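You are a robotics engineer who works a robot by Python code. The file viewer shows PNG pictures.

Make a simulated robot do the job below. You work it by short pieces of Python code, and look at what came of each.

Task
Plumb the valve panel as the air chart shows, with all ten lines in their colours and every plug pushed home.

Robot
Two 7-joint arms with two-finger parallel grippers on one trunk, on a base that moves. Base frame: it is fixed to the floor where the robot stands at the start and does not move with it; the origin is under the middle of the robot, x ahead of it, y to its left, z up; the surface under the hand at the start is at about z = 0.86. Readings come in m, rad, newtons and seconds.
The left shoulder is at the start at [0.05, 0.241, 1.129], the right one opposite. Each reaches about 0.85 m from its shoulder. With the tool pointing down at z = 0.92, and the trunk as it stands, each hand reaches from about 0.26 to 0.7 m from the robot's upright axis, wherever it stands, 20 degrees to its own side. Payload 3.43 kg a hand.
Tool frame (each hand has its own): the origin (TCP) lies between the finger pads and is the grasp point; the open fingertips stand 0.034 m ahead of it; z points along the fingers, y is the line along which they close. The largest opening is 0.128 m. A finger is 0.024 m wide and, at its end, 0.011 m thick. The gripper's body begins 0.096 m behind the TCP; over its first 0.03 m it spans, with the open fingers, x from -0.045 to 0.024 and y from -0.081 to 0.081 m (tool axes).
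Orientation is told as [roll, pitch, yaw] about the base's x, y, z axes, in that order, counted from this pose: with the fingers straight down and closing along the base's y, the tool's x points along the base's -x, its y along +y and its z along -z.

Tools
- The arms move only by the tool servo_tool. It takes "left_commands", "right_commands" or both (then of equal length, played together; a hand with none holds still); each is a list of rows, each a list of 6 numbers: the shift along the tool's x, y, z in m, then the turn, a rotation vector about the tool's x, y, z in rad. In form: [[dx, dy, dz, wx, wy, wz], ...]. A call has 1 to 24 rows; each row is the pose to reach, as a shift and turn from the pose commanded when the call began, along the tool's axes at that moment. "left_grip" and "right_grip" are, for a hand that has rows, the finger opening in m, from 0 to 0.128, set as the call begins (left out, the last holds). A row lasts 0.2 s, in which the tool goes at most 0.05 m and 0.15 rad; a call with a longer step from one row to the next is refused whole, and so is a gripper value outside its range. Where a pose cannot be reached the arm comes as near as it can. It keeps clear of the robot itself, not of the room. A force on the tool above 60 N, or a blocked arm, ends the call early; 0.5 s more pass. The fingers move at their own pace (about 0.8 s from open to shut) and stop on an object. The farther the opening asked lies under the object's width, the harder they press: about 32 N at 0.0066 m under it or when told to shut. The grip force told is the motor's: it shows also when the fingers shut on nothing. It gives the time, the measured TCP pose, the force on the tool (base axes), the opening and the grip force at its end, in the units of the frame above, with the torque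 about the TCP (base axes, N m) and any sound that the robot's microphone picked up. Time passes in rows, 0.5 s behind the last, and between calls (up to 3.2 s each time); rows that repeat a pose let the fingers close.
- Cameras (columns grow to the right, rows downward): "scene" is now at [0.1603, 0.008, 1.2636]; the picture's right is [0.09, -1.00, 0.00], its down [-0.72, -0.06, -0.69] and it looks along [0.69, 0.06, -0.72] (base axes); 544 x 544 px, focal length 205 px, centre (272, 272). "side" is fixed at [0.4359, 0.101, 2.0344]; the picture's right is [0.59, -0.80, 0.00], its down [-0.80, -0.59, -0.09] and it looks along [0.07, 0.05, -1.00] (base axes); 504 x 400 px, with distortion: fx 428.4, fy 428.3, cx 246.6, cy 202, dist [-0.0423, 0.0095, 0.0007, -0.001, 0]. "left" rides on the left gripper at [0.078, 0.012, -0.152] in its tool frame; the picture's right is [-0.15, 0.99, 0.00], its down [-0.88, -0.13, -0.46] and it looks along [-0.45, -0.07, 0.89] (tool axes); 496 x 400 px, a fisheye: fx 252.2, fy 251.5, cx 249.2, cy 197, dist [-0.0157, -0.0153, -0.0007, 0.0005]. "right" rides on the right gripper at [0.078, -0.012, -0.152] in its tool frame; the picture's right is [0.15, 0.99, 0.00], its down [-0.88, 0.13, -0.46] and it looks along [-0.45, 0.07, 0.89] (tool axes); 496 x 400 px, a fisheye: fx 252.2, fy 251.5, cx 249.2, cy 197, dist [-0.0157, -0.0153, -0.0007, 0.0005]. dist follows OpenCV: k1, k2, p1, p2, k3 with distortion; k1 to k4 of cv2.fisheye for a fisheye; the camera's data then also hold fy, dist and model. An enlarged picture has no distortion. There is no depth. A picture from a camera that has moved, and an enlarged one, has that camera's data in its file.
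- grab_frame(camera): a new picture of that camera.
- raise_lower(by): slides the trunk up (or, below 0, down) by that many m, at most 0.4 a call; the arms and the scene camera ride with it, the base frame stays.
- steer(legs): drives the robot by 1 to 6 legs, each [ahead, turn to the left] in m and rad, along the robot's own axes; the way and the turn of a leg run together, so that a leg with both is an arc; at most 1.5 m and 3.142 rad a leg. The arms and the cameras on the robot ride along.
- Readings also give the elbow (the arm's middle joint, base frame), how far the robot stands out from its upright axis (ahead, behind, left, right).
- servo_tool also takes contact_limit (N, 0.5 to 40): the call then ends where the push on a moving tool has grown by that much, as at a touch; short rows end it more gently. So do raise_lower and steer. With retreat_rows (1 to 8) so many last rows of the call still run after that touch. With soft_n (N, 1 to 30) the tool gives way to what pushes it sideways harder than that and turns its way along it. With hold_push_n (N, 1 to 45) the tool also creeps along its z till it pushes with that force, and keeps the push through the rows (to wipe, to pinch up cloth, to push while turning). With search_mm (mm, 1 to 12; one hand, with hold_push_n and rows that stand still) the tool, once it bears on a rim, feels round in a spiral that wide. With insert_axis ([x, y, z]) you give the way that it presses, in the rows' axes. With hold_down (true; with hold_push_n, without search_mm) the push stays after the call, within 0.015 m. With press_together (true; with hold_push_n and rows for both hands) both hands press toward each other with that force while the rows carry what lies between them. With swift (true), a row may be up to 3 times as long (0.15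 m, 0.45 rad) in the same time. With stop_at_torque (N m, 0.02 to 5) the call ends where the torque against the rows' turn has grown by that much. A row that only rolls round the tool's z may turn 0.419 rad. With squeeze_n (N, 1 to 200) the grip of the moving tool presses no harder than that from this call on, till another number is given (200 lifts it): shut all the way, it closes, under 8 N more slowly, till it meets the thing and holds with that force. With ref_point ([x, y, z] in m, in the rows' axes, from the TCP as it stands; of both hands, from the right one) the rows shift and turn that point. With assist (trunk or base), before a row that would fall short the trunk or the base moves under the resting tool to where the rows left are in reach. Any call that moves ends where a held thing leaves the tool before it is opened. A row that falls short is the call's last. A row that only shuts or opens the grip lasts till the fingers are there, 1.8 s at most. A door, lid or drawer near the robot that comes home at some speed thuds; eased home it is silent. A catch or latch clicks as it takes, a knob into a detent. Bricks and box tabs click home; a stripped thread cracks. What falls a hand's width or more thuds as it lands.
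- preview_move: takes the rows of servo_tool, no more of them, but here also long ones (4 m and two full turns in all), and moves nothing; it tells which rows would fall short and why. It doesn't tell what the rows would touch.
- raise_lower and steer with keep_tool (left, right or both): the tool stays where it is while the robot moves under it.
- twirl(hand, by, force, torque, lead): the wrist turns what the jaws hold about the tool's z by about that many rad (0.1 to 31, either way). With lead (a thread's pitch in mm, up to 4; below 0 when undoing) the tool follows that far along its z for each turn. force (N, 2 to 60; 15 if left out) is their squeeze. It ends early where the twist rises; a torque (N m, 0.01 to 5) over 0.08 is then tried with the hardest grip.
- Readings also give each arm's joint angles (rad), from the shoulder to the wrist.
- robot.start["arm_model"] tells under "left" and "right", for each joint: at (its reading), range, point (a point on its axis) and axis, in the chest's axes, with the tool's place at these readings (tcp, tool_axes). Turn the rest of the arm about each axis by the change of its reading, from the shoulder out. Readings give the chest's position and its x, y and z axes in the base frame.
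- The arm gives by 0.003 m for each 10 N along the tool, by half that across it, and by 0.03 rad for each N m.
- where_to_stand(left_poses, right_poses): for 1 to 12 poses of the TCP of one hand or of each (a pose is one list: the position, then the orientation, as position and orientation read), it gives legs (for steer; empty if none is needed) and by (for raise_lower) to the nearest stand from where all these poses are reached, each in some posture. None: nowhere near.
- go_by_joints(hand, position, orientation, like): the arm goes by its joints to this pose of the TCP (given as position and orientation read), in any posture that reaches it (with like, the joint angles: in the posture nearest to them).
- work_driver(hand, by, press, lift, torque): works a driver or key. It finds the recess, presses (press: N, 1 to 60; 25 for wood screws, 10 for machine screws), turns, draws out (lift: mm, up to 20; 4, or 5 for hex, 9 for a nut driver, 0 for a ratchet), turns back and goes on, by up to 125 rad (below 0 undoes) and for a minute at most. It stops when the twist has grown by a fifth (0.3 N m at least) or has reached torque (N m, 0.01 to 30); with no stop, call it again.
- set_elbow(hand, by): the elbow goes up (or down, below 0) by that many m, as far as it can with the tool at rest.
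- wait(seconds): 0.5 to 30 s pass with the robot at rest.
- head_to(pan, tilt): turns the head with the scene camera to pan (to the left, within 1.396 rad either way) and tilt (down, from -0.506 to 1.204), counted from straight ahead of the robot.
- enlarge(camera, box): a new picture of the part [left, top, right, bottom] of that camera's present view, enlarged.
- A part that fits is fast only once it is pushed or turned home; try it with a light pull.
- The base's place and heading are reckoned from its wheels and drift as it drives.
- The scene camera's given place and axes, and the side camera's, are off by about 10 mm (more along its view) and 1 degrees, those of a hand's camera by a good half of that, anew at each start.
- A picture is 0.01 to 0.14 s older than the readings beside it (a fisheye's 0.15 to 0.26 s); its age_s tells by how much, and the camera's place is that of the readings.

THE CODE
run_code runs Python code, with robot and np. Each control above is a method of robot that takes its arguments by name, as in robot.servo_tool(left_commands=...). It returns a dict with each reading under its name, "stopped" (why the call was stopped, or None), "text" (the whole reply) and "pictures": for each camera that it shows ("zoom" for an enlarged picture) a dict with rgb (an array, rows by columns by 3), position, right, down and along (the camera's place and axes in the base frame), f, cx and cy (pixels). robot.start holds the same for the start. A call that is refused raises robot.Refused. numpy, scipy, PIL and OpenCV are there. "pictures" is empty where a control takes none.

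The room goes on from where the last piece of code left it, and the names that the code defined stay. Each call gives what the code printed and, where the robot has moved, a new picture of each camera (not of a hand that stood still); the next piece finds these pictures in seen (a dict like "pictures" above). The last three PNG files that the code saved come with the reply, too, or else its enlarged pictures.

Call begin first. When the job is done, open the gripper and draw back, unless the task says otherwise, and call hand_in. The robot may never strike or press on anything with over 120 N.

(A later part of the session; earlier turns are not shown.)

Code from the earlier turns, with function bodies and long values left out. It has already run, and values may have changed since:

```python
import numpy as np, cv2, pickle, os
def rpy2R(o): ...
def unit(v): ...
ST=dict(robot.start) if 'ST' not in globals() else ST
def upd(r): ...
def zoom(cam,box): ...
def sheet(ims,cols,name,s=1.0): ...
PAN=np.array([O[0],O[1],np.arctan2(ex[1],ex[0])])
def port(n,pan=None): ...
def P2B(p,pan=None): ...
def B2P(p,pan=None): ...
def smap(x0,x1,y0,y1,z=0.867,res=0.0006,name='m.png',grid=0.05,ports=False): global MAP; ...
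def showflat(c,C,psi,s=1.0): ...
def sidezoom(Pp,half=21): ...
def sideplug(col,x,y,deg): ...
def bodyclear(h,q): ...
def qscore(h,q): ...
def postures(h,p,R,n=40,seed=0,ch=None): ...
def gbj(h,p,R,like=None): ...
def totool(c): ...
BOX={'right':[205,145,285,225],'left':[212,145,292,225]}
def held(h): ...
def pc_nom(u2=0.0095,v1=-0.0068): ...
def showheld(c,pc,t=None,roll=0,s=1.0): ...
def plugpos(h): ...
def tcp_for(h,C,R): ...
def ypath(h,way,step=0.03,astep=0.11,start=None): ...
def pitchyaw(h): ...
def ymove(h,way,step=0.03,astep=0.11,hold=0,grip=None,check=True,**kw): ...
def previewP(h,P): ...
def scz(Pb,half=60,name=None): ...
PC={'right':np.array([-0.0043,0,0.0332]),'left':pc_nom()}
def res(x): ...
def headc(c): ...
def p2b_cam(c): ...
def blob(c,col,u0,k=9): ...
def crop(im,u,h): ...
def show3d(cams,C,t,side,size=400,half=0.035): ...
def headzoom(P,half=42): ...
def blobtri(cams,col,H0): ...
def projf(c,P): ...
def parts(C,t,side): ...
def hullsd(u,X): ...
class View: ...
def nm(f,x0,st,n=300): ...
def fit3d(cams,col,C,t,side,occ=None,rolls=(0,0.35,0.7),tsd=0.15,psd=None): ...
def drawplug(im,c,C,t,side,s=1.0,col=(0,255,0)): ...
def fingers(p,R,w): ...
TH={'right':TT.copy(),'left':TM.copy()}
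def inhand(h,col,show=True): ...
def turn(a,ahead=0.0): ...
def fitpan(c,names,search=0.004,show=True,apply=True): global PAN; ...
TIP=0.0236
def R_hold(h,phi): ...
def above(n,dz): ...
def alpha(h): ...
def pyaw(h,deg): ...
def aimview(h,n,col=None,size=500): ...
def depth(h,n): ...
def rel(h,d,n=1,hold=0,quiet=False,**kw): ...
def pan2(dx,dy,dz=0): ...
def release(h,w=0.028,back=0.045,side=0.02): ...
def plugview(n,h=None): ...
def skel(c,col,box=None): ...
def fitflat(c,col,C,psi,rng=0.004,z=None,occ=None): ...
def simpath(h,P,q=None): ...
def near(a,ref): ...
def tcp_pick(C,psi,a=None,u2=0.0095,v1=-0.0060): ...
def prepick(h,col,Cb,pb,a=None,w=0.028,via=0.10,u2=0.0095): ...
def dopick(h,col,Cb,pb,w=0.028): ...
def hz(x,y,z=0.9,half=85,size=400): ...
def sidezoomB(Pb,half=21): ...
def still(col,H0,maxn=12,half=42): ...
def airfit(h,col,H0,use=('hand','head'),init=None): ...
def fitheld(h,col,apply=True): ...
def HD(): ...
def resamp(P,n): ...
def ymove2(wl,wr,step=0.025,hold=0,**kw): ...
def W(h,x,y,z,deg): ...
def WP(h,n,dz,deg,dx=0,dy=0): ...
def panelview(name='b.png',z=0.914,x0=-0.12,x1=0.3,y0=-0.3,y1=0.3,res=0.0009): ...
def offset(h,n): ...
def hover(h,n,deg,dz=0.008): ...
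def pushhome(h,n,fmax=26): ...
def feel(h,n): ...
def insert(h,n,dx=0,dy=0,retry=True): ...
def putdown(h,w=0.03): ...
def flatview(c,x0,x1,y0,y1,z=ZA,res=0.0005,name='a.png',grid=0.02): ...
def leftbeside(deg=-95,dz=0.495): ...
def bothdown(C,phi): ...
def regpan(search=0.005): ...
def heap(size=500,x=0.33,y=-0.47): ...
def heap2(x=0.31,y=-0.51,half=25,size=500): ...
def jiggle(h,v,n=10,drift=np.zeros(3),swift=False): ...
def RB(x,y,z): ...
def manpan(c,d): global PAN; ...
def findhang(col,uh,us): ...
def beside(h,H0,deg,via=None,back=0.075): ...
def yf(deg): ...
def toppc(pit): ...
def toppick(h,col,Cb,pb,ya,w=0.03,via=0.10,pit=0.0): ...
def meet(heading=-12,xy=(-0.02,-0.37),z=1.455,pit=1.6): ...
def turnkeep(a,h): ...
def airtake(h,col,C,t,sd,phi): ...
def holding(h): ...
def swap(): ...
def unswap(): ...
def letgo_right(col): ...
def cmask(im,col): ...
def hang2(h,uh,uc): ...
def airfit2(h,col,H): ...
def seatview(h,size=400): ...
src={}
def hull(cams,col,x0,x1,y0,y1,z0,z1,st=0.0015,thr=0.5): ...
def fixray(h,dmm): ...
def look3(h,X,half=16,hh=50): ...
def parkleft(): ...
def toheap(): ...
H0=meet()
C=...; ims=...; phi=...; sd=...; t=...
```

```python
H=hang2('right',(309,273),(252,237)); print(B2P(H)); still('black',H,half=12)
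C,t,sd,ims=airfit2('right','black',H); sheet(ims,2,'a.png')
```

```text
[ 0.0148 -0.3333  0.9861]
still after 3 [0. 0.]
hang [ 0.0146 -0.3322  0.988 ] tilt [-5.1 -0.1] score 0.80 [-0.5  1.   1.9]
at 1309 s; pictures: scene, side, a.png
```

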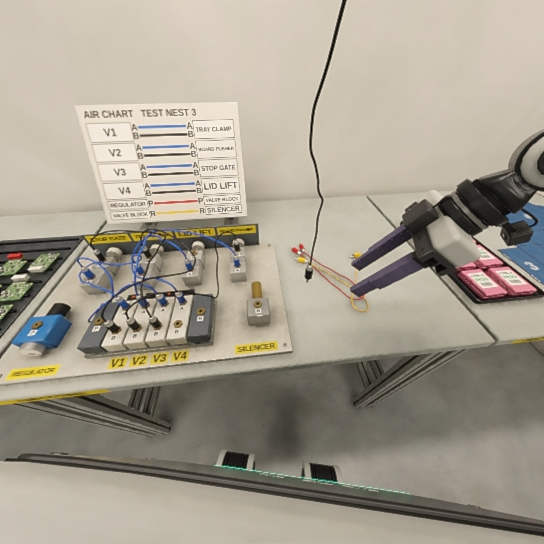

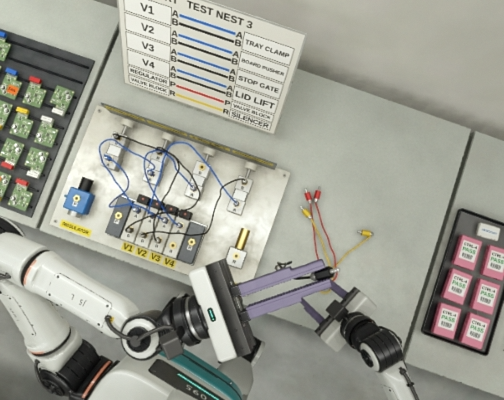

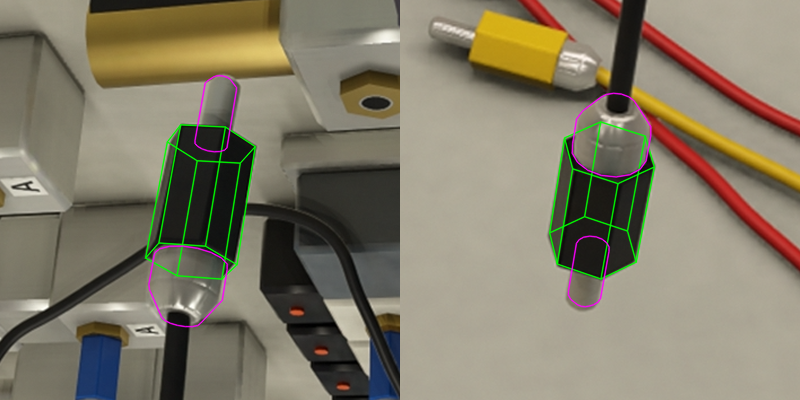

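```python
ims=airtake('right','black',C,t,sd,phi); print(holding('right'),ST['right_gripper_width'],PC['right'],TH['right']); sheet(ims+[seatview('right')],3,'a.png')
if holding('right'):
    r=unswap(); print(r and r['stopped'],holding('left'),holding('right'))
    PC['left']=PC['left']+0.0006*TH['left']; PC['right']=PC['right']+0.0006*TH['right']
    turn(np.radians(10)+PAN[2]-HD()); upd(robot.head_to(pan=0.0,tilt=0.81)); regpan(0.008)
    ymove2([W('left',-0.03,0.05,1.13,-35)],[W('right',0.10,-0.27,1.12,50)])
    for d in (-15,-25,-35):
        print(d,previewP('left',ypath('left',[W('left',-0.05,-0.05,1.04,d),WP('left','V4B',-0.014,d)],0.03,0.11)))
    for d in (20,35,50):
        print(d,previewP('right',ypath('right',[W('right',0.19,-0.06,1.04,d),WP('right','LLB',-0.014,d)],0.03,0.11)))
    X=port('LLB')+[0,0,0.04]; ch=headzoom(X,40); cs=sidezoomB(X,40)
    for col in ('blue','black'):
        Q=hull([ch,cs],col,0.12,0.25,-0.16,0.0,0.93,1.03,st=0.002,thr=0.7)
        for y in np.arange(-0.15,0.0,0.02):
            q=Q[abs(Q[:,1]-y)<0.0015]
            if len(q): print(col,round(y*1000),(q.min(0)*1000).round(0),(q.max(0)*1000).round(0))
    sheet([cv2.resize(c['rgb'],(600,600)) for c in (ch,cs)],2,'b.png')
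```

```text
between fingers: off [-0.3 -1.3 -1.3] moved [1.3 0.4 0.8] score 0.75
width 0.013
held: along -2.4 mm, across -0.2 mm, score 0.80
True 0.013 [0.0006 0.     0.028 ] [0.4958 0.     0.8684]
None True True
base [-0.0005, -0.0, 0.455] in panel [-0.4087 -0.2138  0.    ] 10.1 None
panel shift [ 0.7 -0.6 -1.5] resid mm [0.2 0.1 0.2 0.1 0.6]
-15 None
-25 None
-35 None
20 None
35 None
50 None
blue -150 [ 146. -150.  972.] [ 148. -150.  978.]
blue -130 [ 160. -130.  976.] [ 162. -130.  980.]
blue -110 [ 176. -110.  974.] [ 178. -110.  978.]
blue -90 [190. -90. 972.] [194. -90. 976.]
blue -70 [128. -70. 970.] [ 204.  -70. 1028.]
blue -50 [138. -50. 966.] [ 216.  -50. 1026.]
blue -30 [150. -30. 962.] [ 228.  -30. 1020.]
blue -10 [162. -10. 962.] [234. -10. 990.]
black -150 [ 162. -150.  932.] [ 184. -150. 1028.]
black -90 [ 124.  -90. 1004.] [ 236.  -90. 1028.]
black -70 [140. -70. 950.] [ 190.  -70. 1006.]
black -50 [158. -50. 956.] [162. -50. 996.]
black -30 [170. -30. 942.] [ 172.  -30. 1002.]
black -10 [162. -10. 934.] [ 182.  -10. 1002.]
at 1328 s; pictures: scene, right, left, side, a.png, b.png
```

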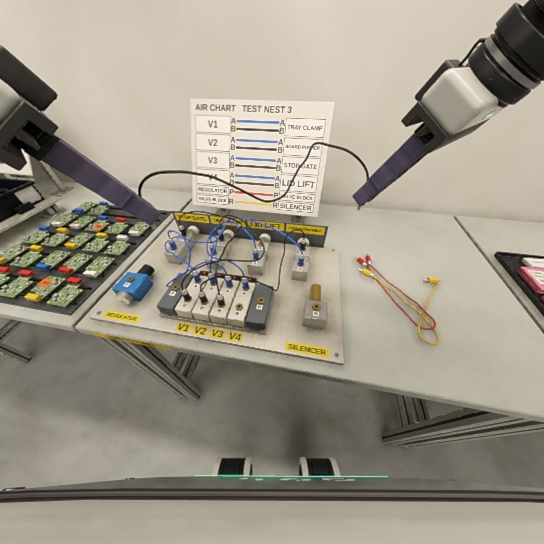

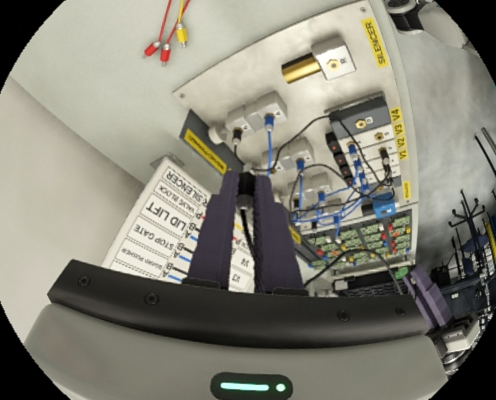

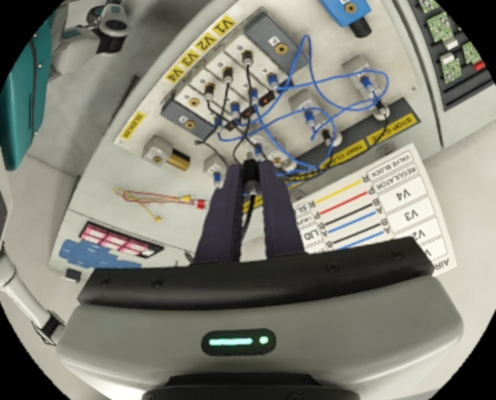

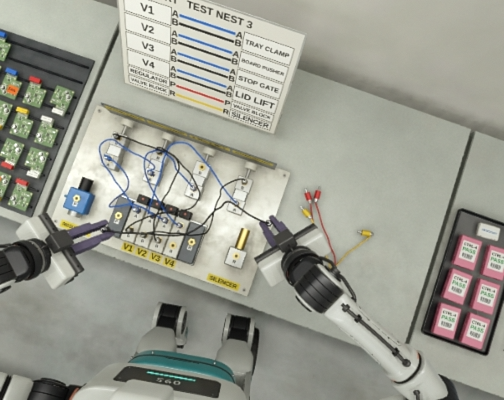

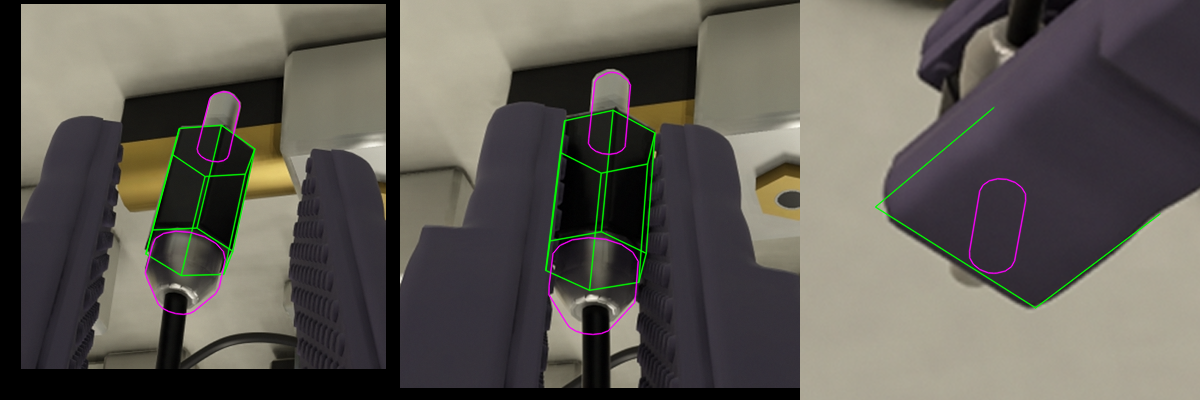

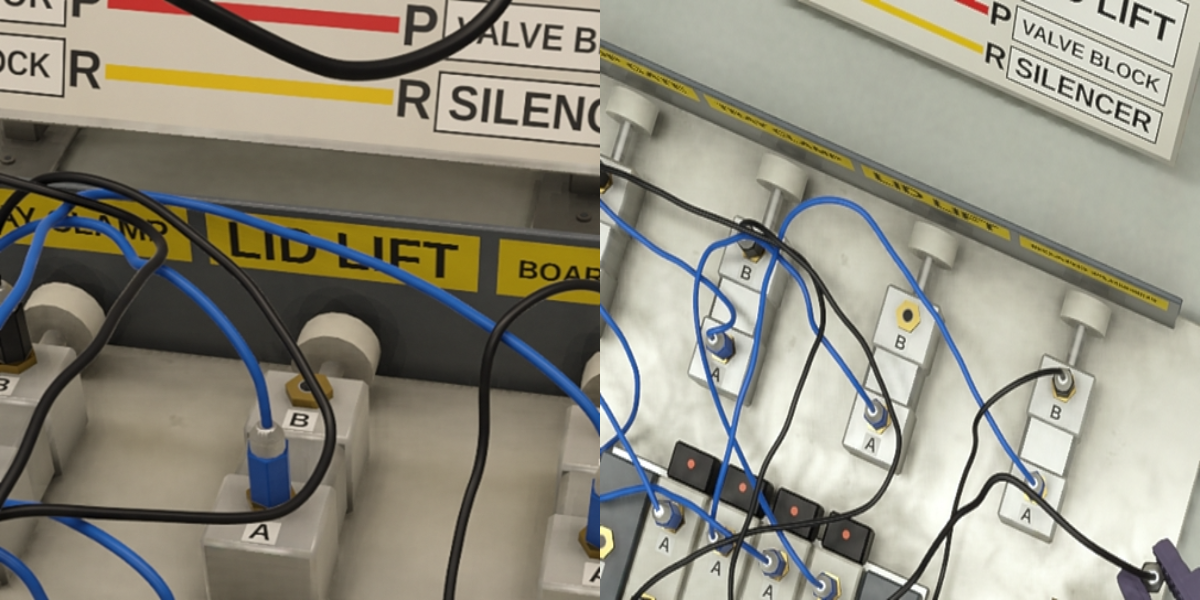

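```python
sv=seatview('right',400)
ray=unit(np.array([0.078,-0.012,-0.152])-(PC['right']+TIP*TH['right'])); PC['right']=PC['right']-0.0028*ray; PC['right'][1]=0; print(PC['right'])
sv2=seatview('right',400)
r=ymove2([W('left',-0.04,0.06,1.11,-30)],[WP('right','LLB',0.11,30,-18,-10)])
r=ymove('right',[WP('right','LLB',0.02,30,-18,-10)],step=0.01,contact_limit=5)
r=ymove('right',[WP('right','LLB',0.007,30)],step=0.006,contact_limit=5)
ims=hover('right','LLB',30,dz=0.005)
sheet([sv,sv2]+ims+[seatview('right',400),hz(0.19,-0.06,0.95,25,400)],3,'a.png')
```

```text
[-0.      0.      0.0312]
offset [1.3 0.  4.7] port seen off [-0.2  0. ]
offset [ 0.2 -0.6  4.6] port seen off [ 0.7 -0.4]
offset [0.4 0.6 3.8] port seen off [-0.5 -0.1]
right LLB tip-port mm (panel axes) [0.1 0.6 3.8] tilt deg [-0.3 -0. ]
at 1339 s; pictures: scene, right, left, side, a.png
```

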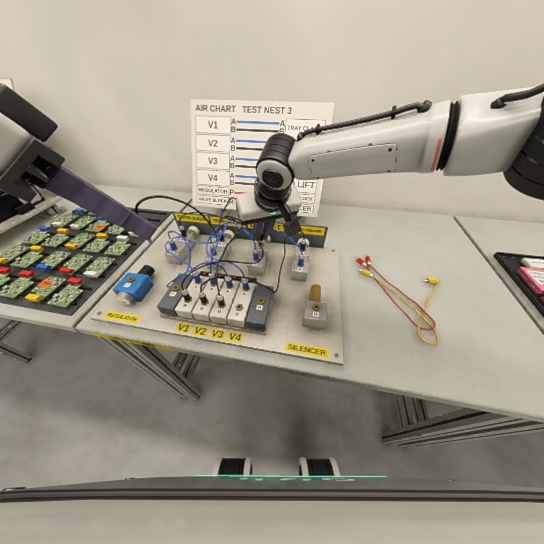

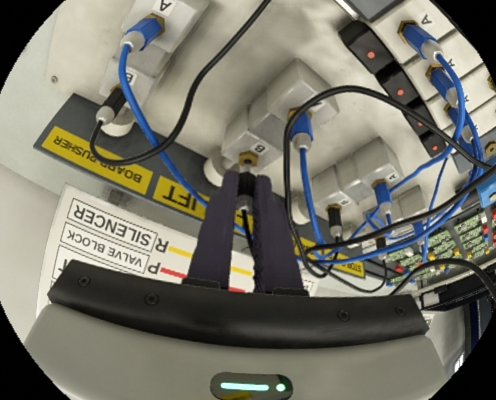

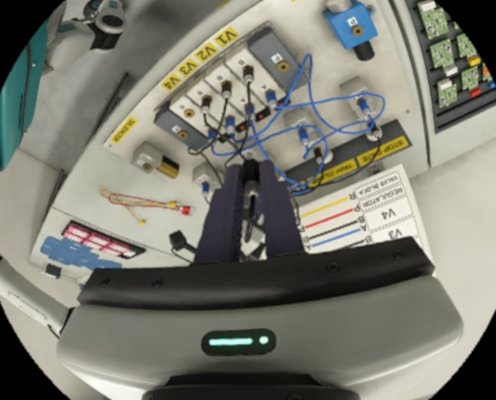

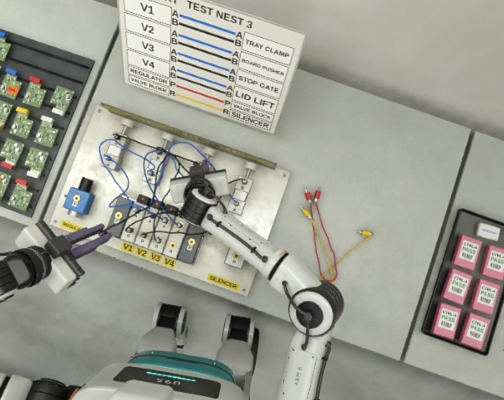

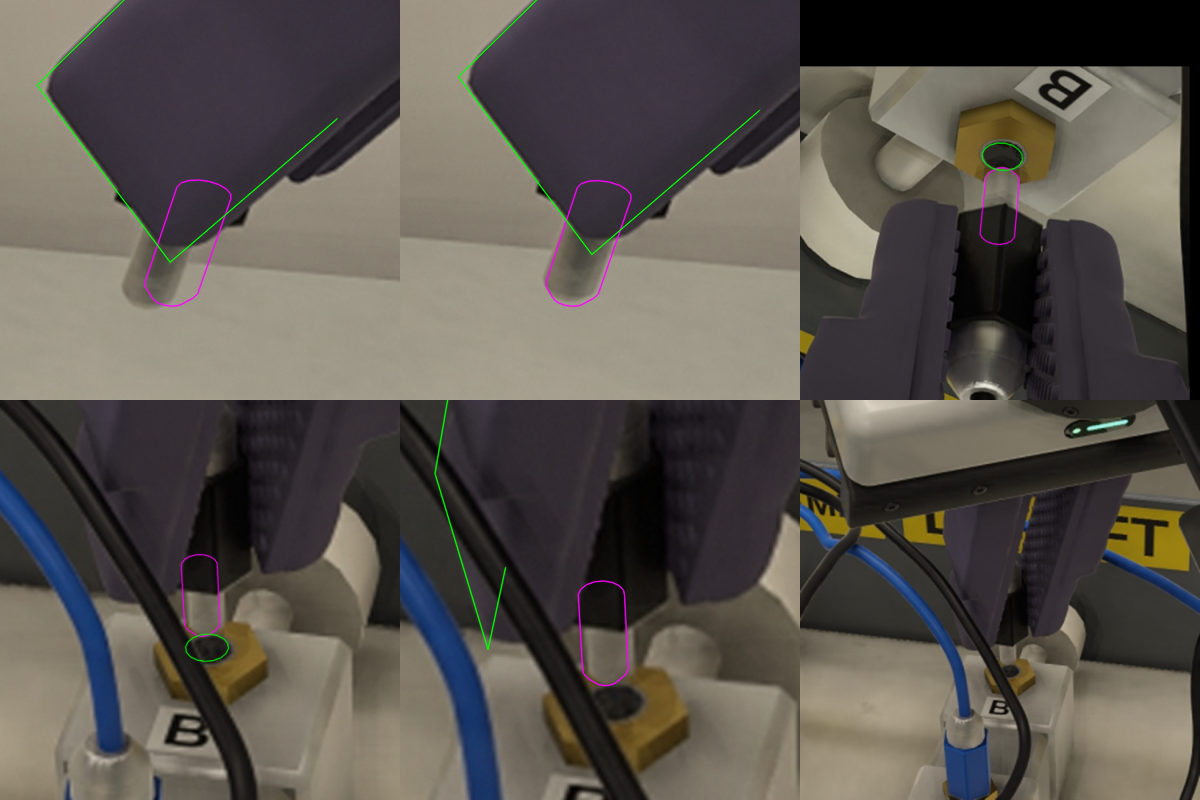

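```python
ok=insert('right','LLB'); print(ok)
ims=plugview('LLB','right')
if ok:
    release('right',0.026,back=0.06,side=0.005); rel('right',pan2(-20,-40,90),6); rel('right',pan2(0,-170,30),8)
    ims.append(hz(0.19,-0.06,0.95,30,400)); ims.append(hz(-0.01,-0.06,0.93,40,400))
sheet(ims,4,'a.png')
```

```text
first stop: depth 6.4 stopped None [0.1, -0.3, -2.9]
push: depth 9.2 free None [-0.8 -2.9 11.2]
push: depth 12.9 free snap [-2.  -2.8 12.7]
eased [1.2 1.8 0.6] depth 12.9; pull [ 2.   3.1 -5.5] depth 12.9
True
at 1356 s; pictures: scene, right, side, a.png
```

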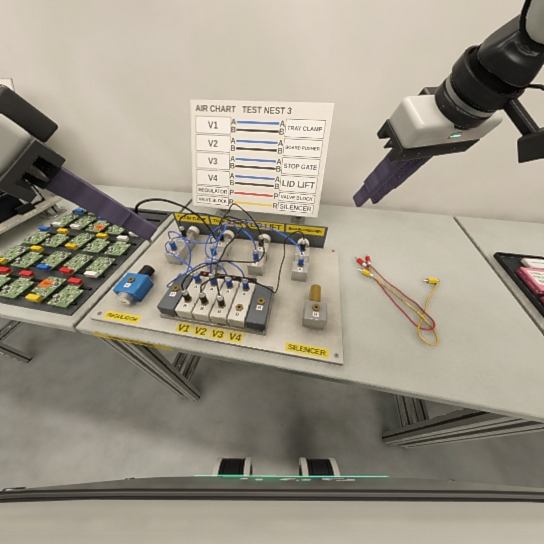

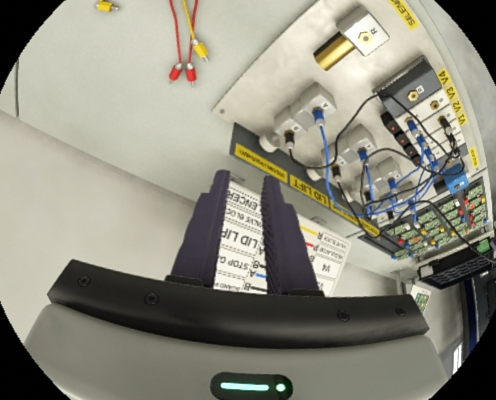

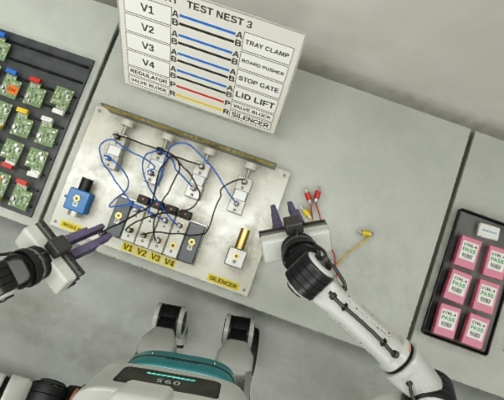

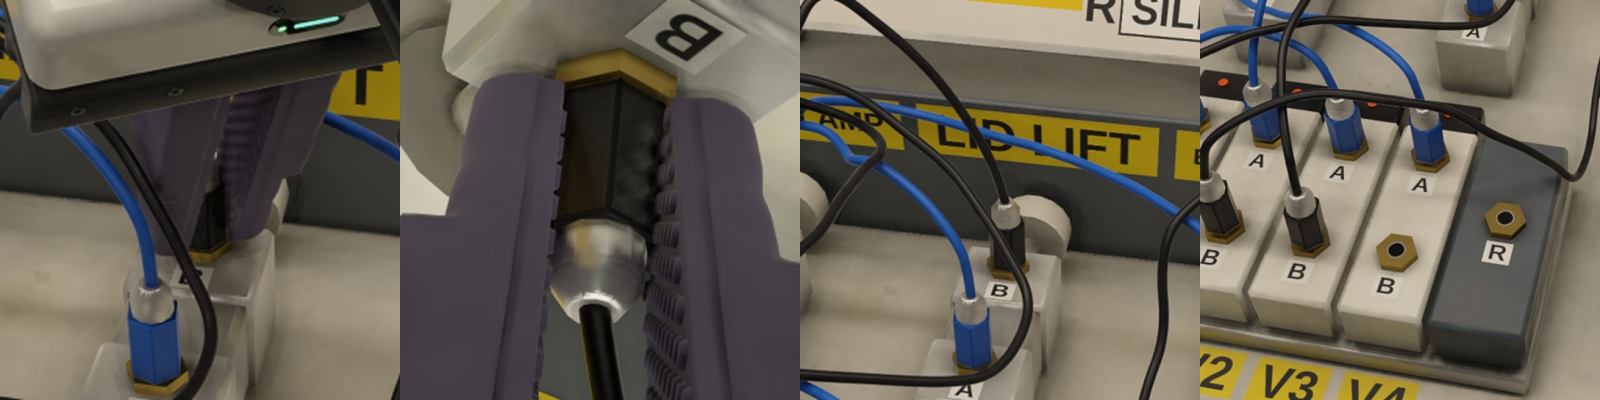

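```python
r=ymove('left',[W('left',-0.055,-0.05,1.08,-22),WP('left','V4B',0.02,-22,-20,5)],step=0.015,contact_limit=6)
ims=hover('left','V4B',-22,dz=0.005) or []
sheet(ims+[seatview('left',400)],3,'a.png')
```

```text
offset [0.6 2.  4. ] port seen off [ 0.1 -0.8]
offset [-0.3  0.1  4.4] port seen off [ 0.5 -1.2]
left V4B tip-port mm (panel axes) [-0.3 -0.8  4.4] tilt deg [-0.1  0. ]
at 1368 s; pictures: scene, left, side, a.png
```

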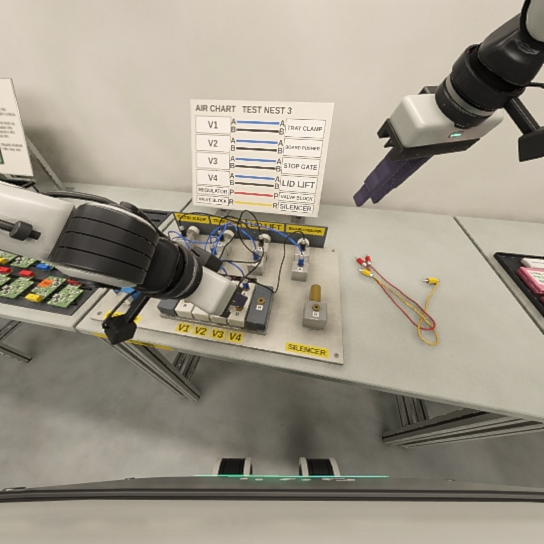

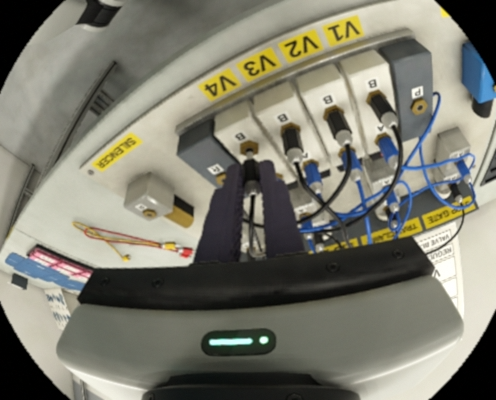

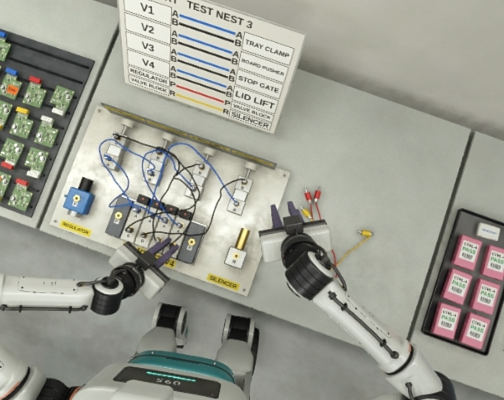

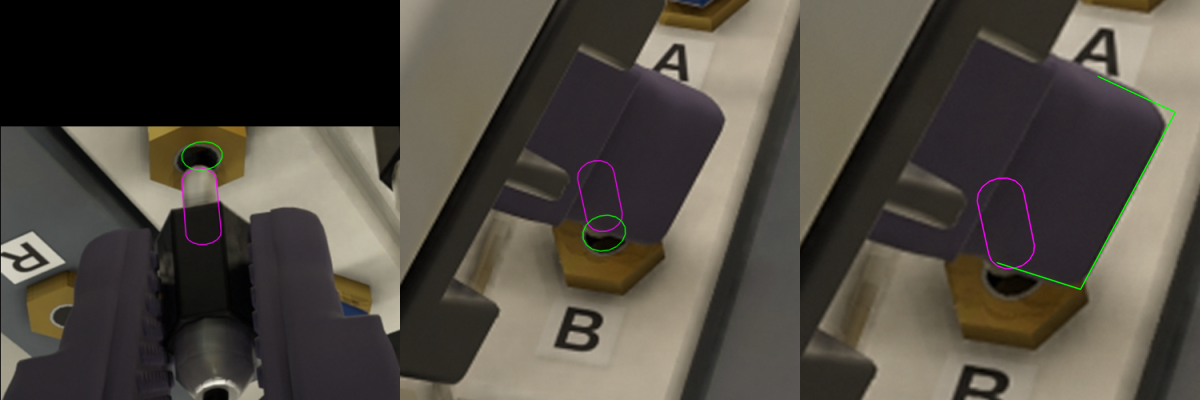

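```python
ok=insert('left','V4B'); print(ok)
ims=plugview('V4B','left')
if ok:
    release('left',0.025); rel('left',pan2(0,30,120),6)
    toheap()
    panelview('b.png'); smap(-0.06,0.30,-0.68,-0.28,name='m.png',res=0.0005)
    ims+=[hz(0.2,-0.37,0.87,22,400),hz(0.06,-0.48,0.87,22,400)]
sheet(ims,4,'a.png')
```

```text
first stop: depth 4.9 stopped None [0.8, 0.4, -2.1]
push: depth 13.0 free snap [-1.5  1.3  9.8]
eased [-0.6 -1.  -0.3] depth 13.1; pull [ 0.4 -0.7 -9.2] depth 12.9
True
  >> left hand out of reach, approached as far as the arm can: row 4 (row 4: joint 4 at its end (1 is at the shoulder); short by 0.009 m and 0.0 rad)
base [0.0017, 0.0027, 0.066] in panel [-0.406  -0.2117  0.    ] -12.1 None
panel shift [-0.8  0.6  2. ] resid mm [0. 0.]
at 1389 s; pictures: scene, right, left, side, b.png, m.png, a.png
```

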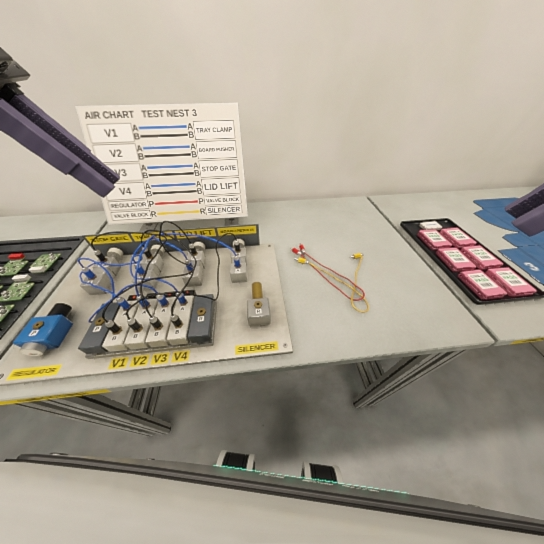

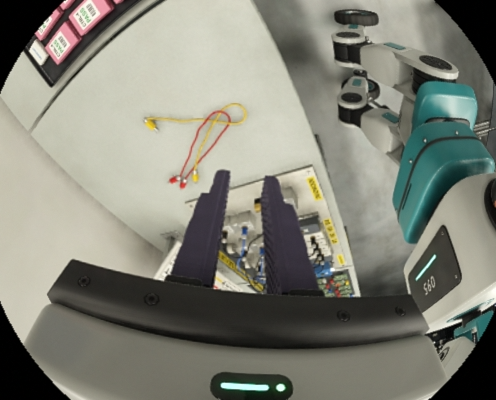

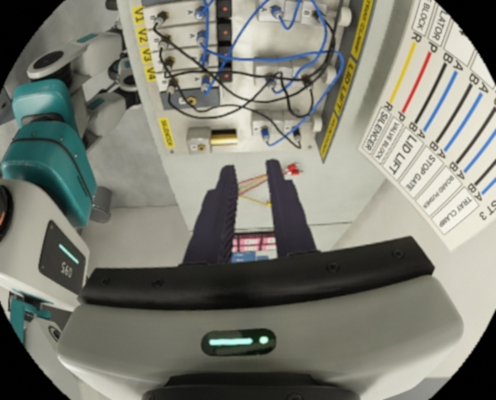

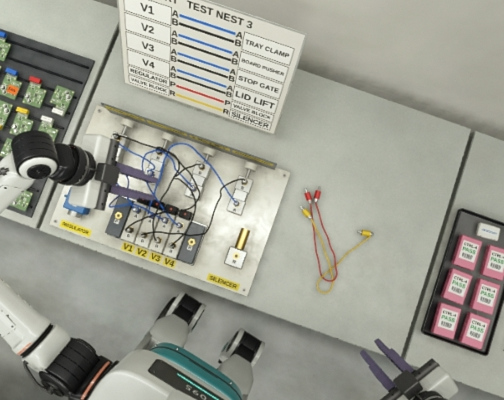

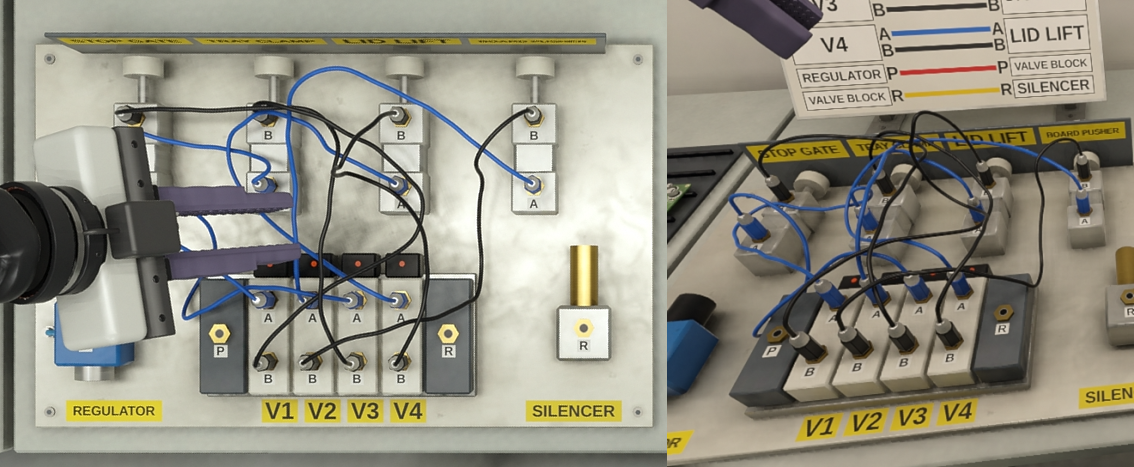

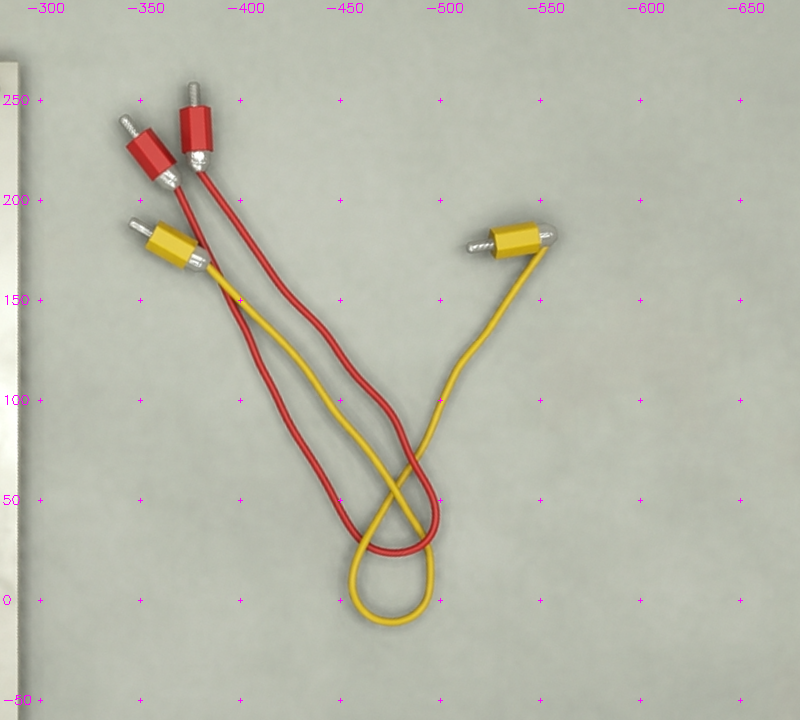

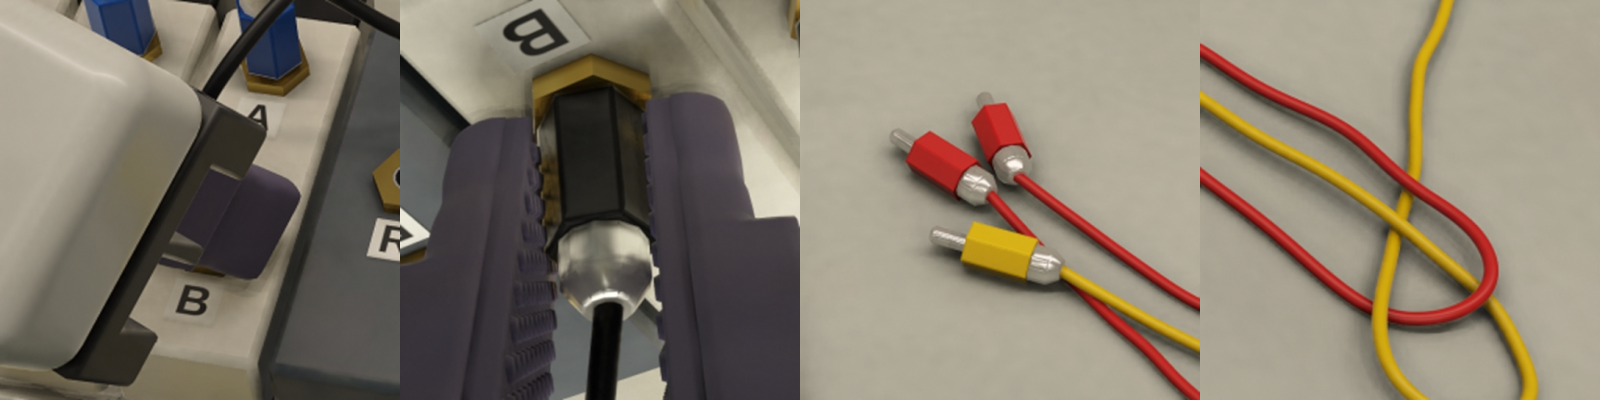

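```python
Cp,psi,im=sideplug('red',0.236,-0.378,3)
Cb=P2B(Cp); pb=psi+PAN[2]; ya=near(pb+np.pi,-3.0); print(ya)
PC['right']=toppc(0)
r=ymove('right',[(P2B([0.12,-0.48,1.10]),0,-4.0),(P2B([0.2,-0.40,1.02]),0,ya)],grip=0.022)
ims=toppick('right','red',Cb,pb,ya,w=0.022,sh=0.008) if r else []
if holding('right'): rel('right',[0,0,0.025],4,1)
sheet((ims or [])+[cv2.resize(zoom('right',BOX['right'])['rgb'],(400,400)),hz(0.23,-0.37,0.87,25,400)],3,'a.png')
```

```text
plug [ 0.235  -0.378   0.8668] 3.7 score 1.03
-2.7982620540184975
PREVIEW right hand would fall short: row 20, 21 (row 20: the arm is stretched; short by 0.014 m and 0.105 rad; no clear posture reaches the last pose from here; it does with the base 0.1 m ahead and 0.0 to the left; it does with the tool turned by [0.087, -0.244, 0.0] rad about the base axes; with assist the robot looks for a place from which the rows are in reach)
at 1389 s; pictures: scene, side, a.png
```

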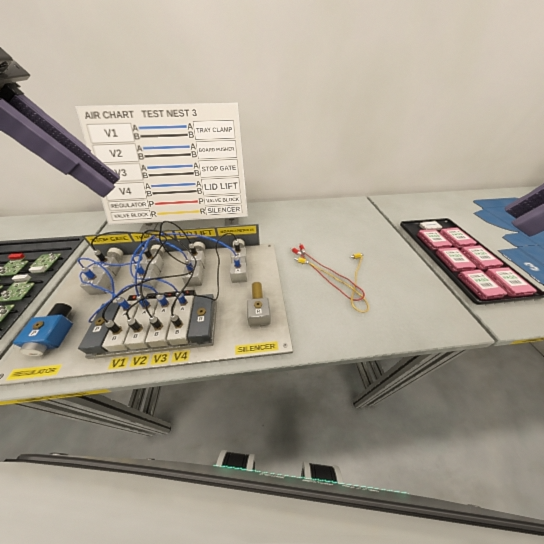

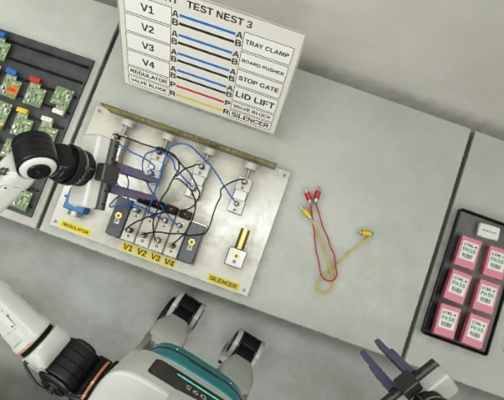

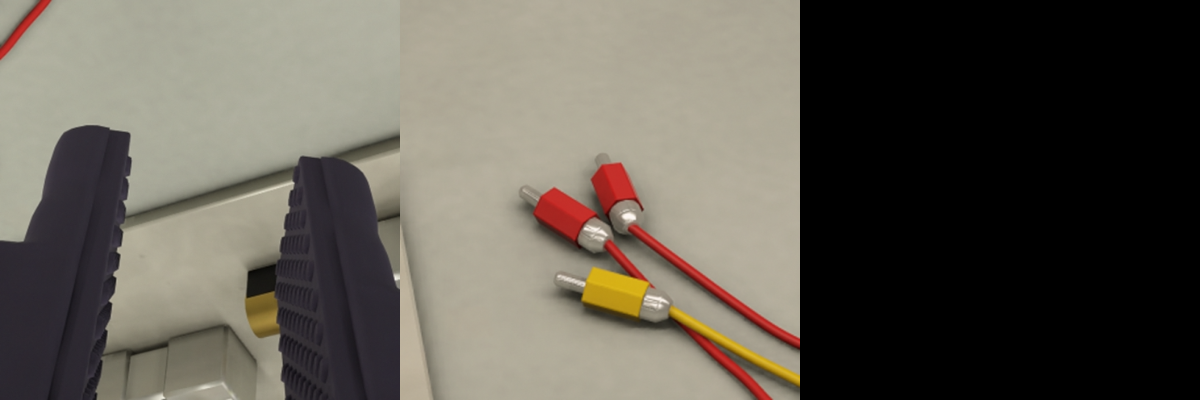

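```python
s=src['toppick'][1].replace("pit=0.0):","pit=0.0,sh=0.0):").replace("PC[h]=toppc(pit)","PC[h]=toppc(pit)+rpy2R([0,pit,0]).T@np.array([sh,0,0])")
open('lib25.py','a').write('\n'+s+'\n'); exec(s)
print(toppc(0.38), toppc(0.38)+rpy2R([0,0.38,0]).T@np.array([0.005,0,0]), toppc(0)+rpy2R([0,0,0]).T@np.array([0.005,0,0]))
PC['right']=toppc(0.38)
way=[(P2B([0.10,-0.48,1.08]),0,-4.0),(P2B([0.19,-0.40,1.0]),0.38,ya)]
t_=previewP('right',ypath('right',way+[(Cb+[0,0,0.08],0.38,ya),(Cb+[0.005,0,-0.003],0.38,ya)],0.03,0.11)); print(t_)
if not t_:
    r=ymove('right',way,grip=0.022)
    ims=toppick('right','red',Cb,pb,ya,w=0.022,via=0.08,pit=0.38,sh=0.005)
    if holding('right'): rel('right',[0,0,0.025],4,1)
    sheet((ims or [])+[cv2.resize(zoom('right',BOX['right'])['rgb'],(400,400)),hz(0.23,-0.37,0.87,25,400)],3,'a.png')
```

```text
[-0.0058  0.      0.0292] [-0.0104  0.      0.0273] [-0.005   0.      0.0272]
None
hand fit [1.  0.1 0. ] -0.3 score 1.05
touch True 0.3 mm
width 0.0147
at 1402 s; pictures: scene, right, side, a.png
```

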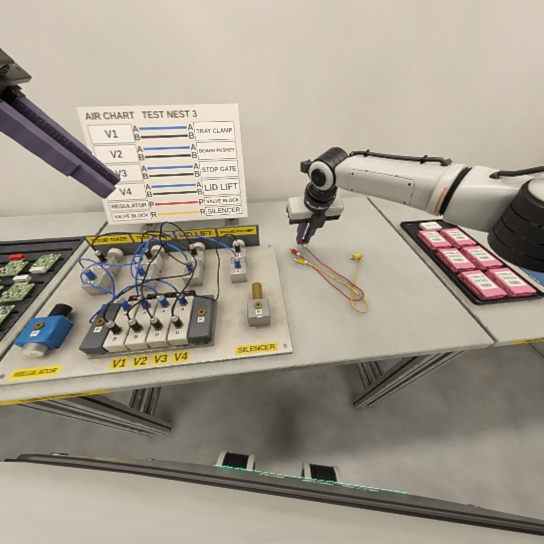

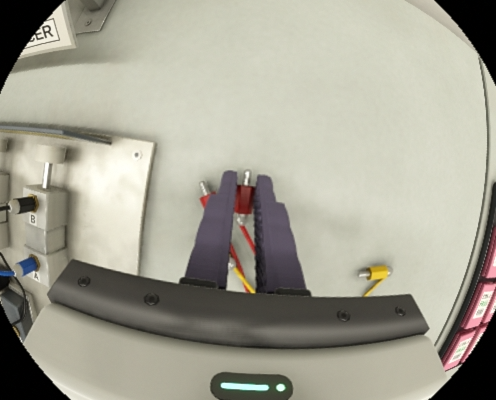

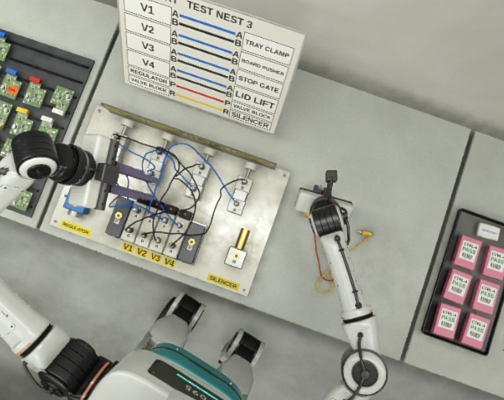

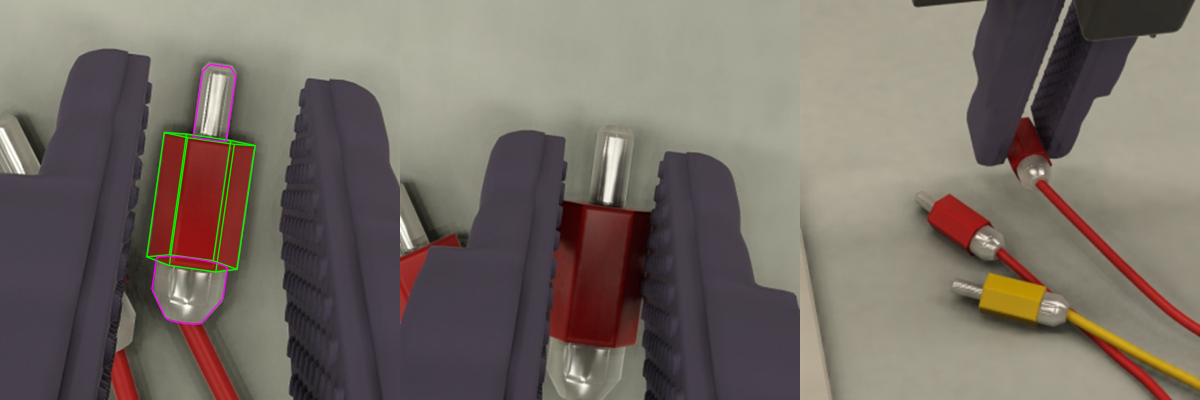

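```python
ims=[]
for (x,y,z,pit,dg) in [(0.13,-0.53,1.02,0.5,-15),(0.01,-0.66,1.09,0.6,-45),(0.0,-0.71,1.17,0.9,-50),(0.02,-0.72,1.25,1.1,-45)]:
    r=ymove('right',[(P2B([x,y,z]),pit,yf(dg))],step=0.012,contact_limit=6,hold=2)
    ims.append(hz(0.08,-0.50,0.90,70,450))
    if r is None or r['stopped']: break
print(holding('right')); sheet(ims,4,'a.png')
```

```text
True
at 1428 s; pictures: scene, right, side, a.png
```

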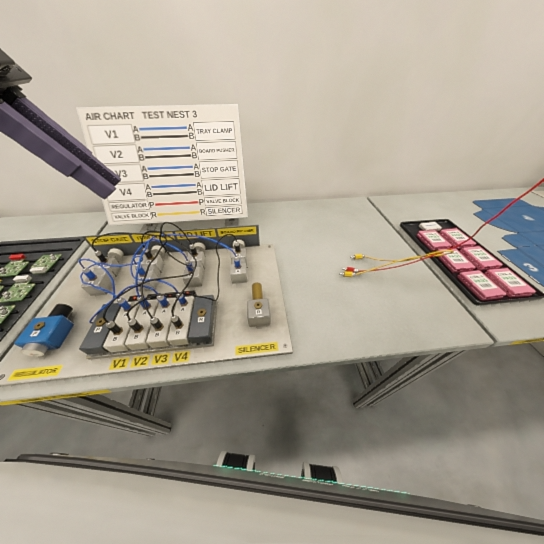

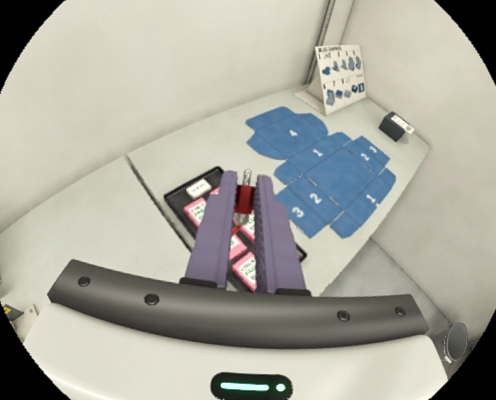

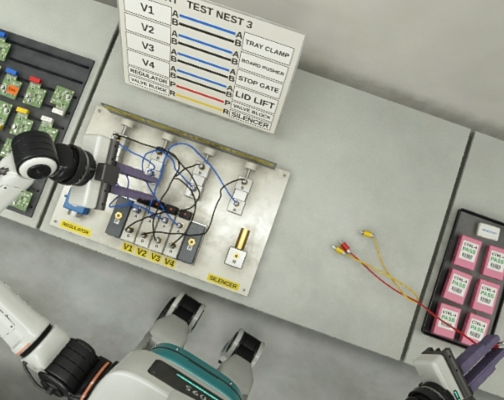

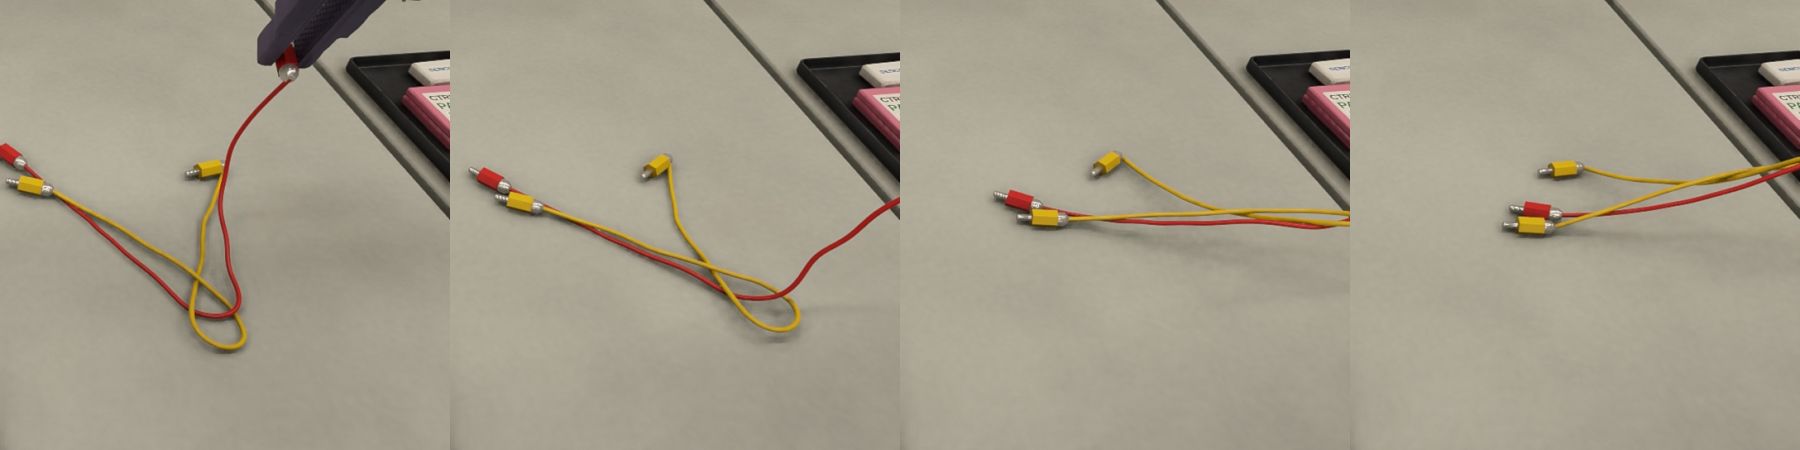

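```python
ims=[]
for (x,y,z,pit,dg) in [(0.08,-0.60,1.32,1.3,-20),(0.10,-0.54,1.39,1.5,-5),(0.10,-0.52,1.45,1.55,0)]:
    r=ymove('right',[(P2B([x,y,z]),pit,yf(dg))],step=0.012,contact_limit=6,hold=4)
    ims.append(hz(0.11,-0.53,1.0,75,600))
    if r is None or r['stopped']: break
print(holding('right')); sheet(ims,3,'a.png')
```

```text
True
at 1443 s; pictures: scene, right, side, a.png
```

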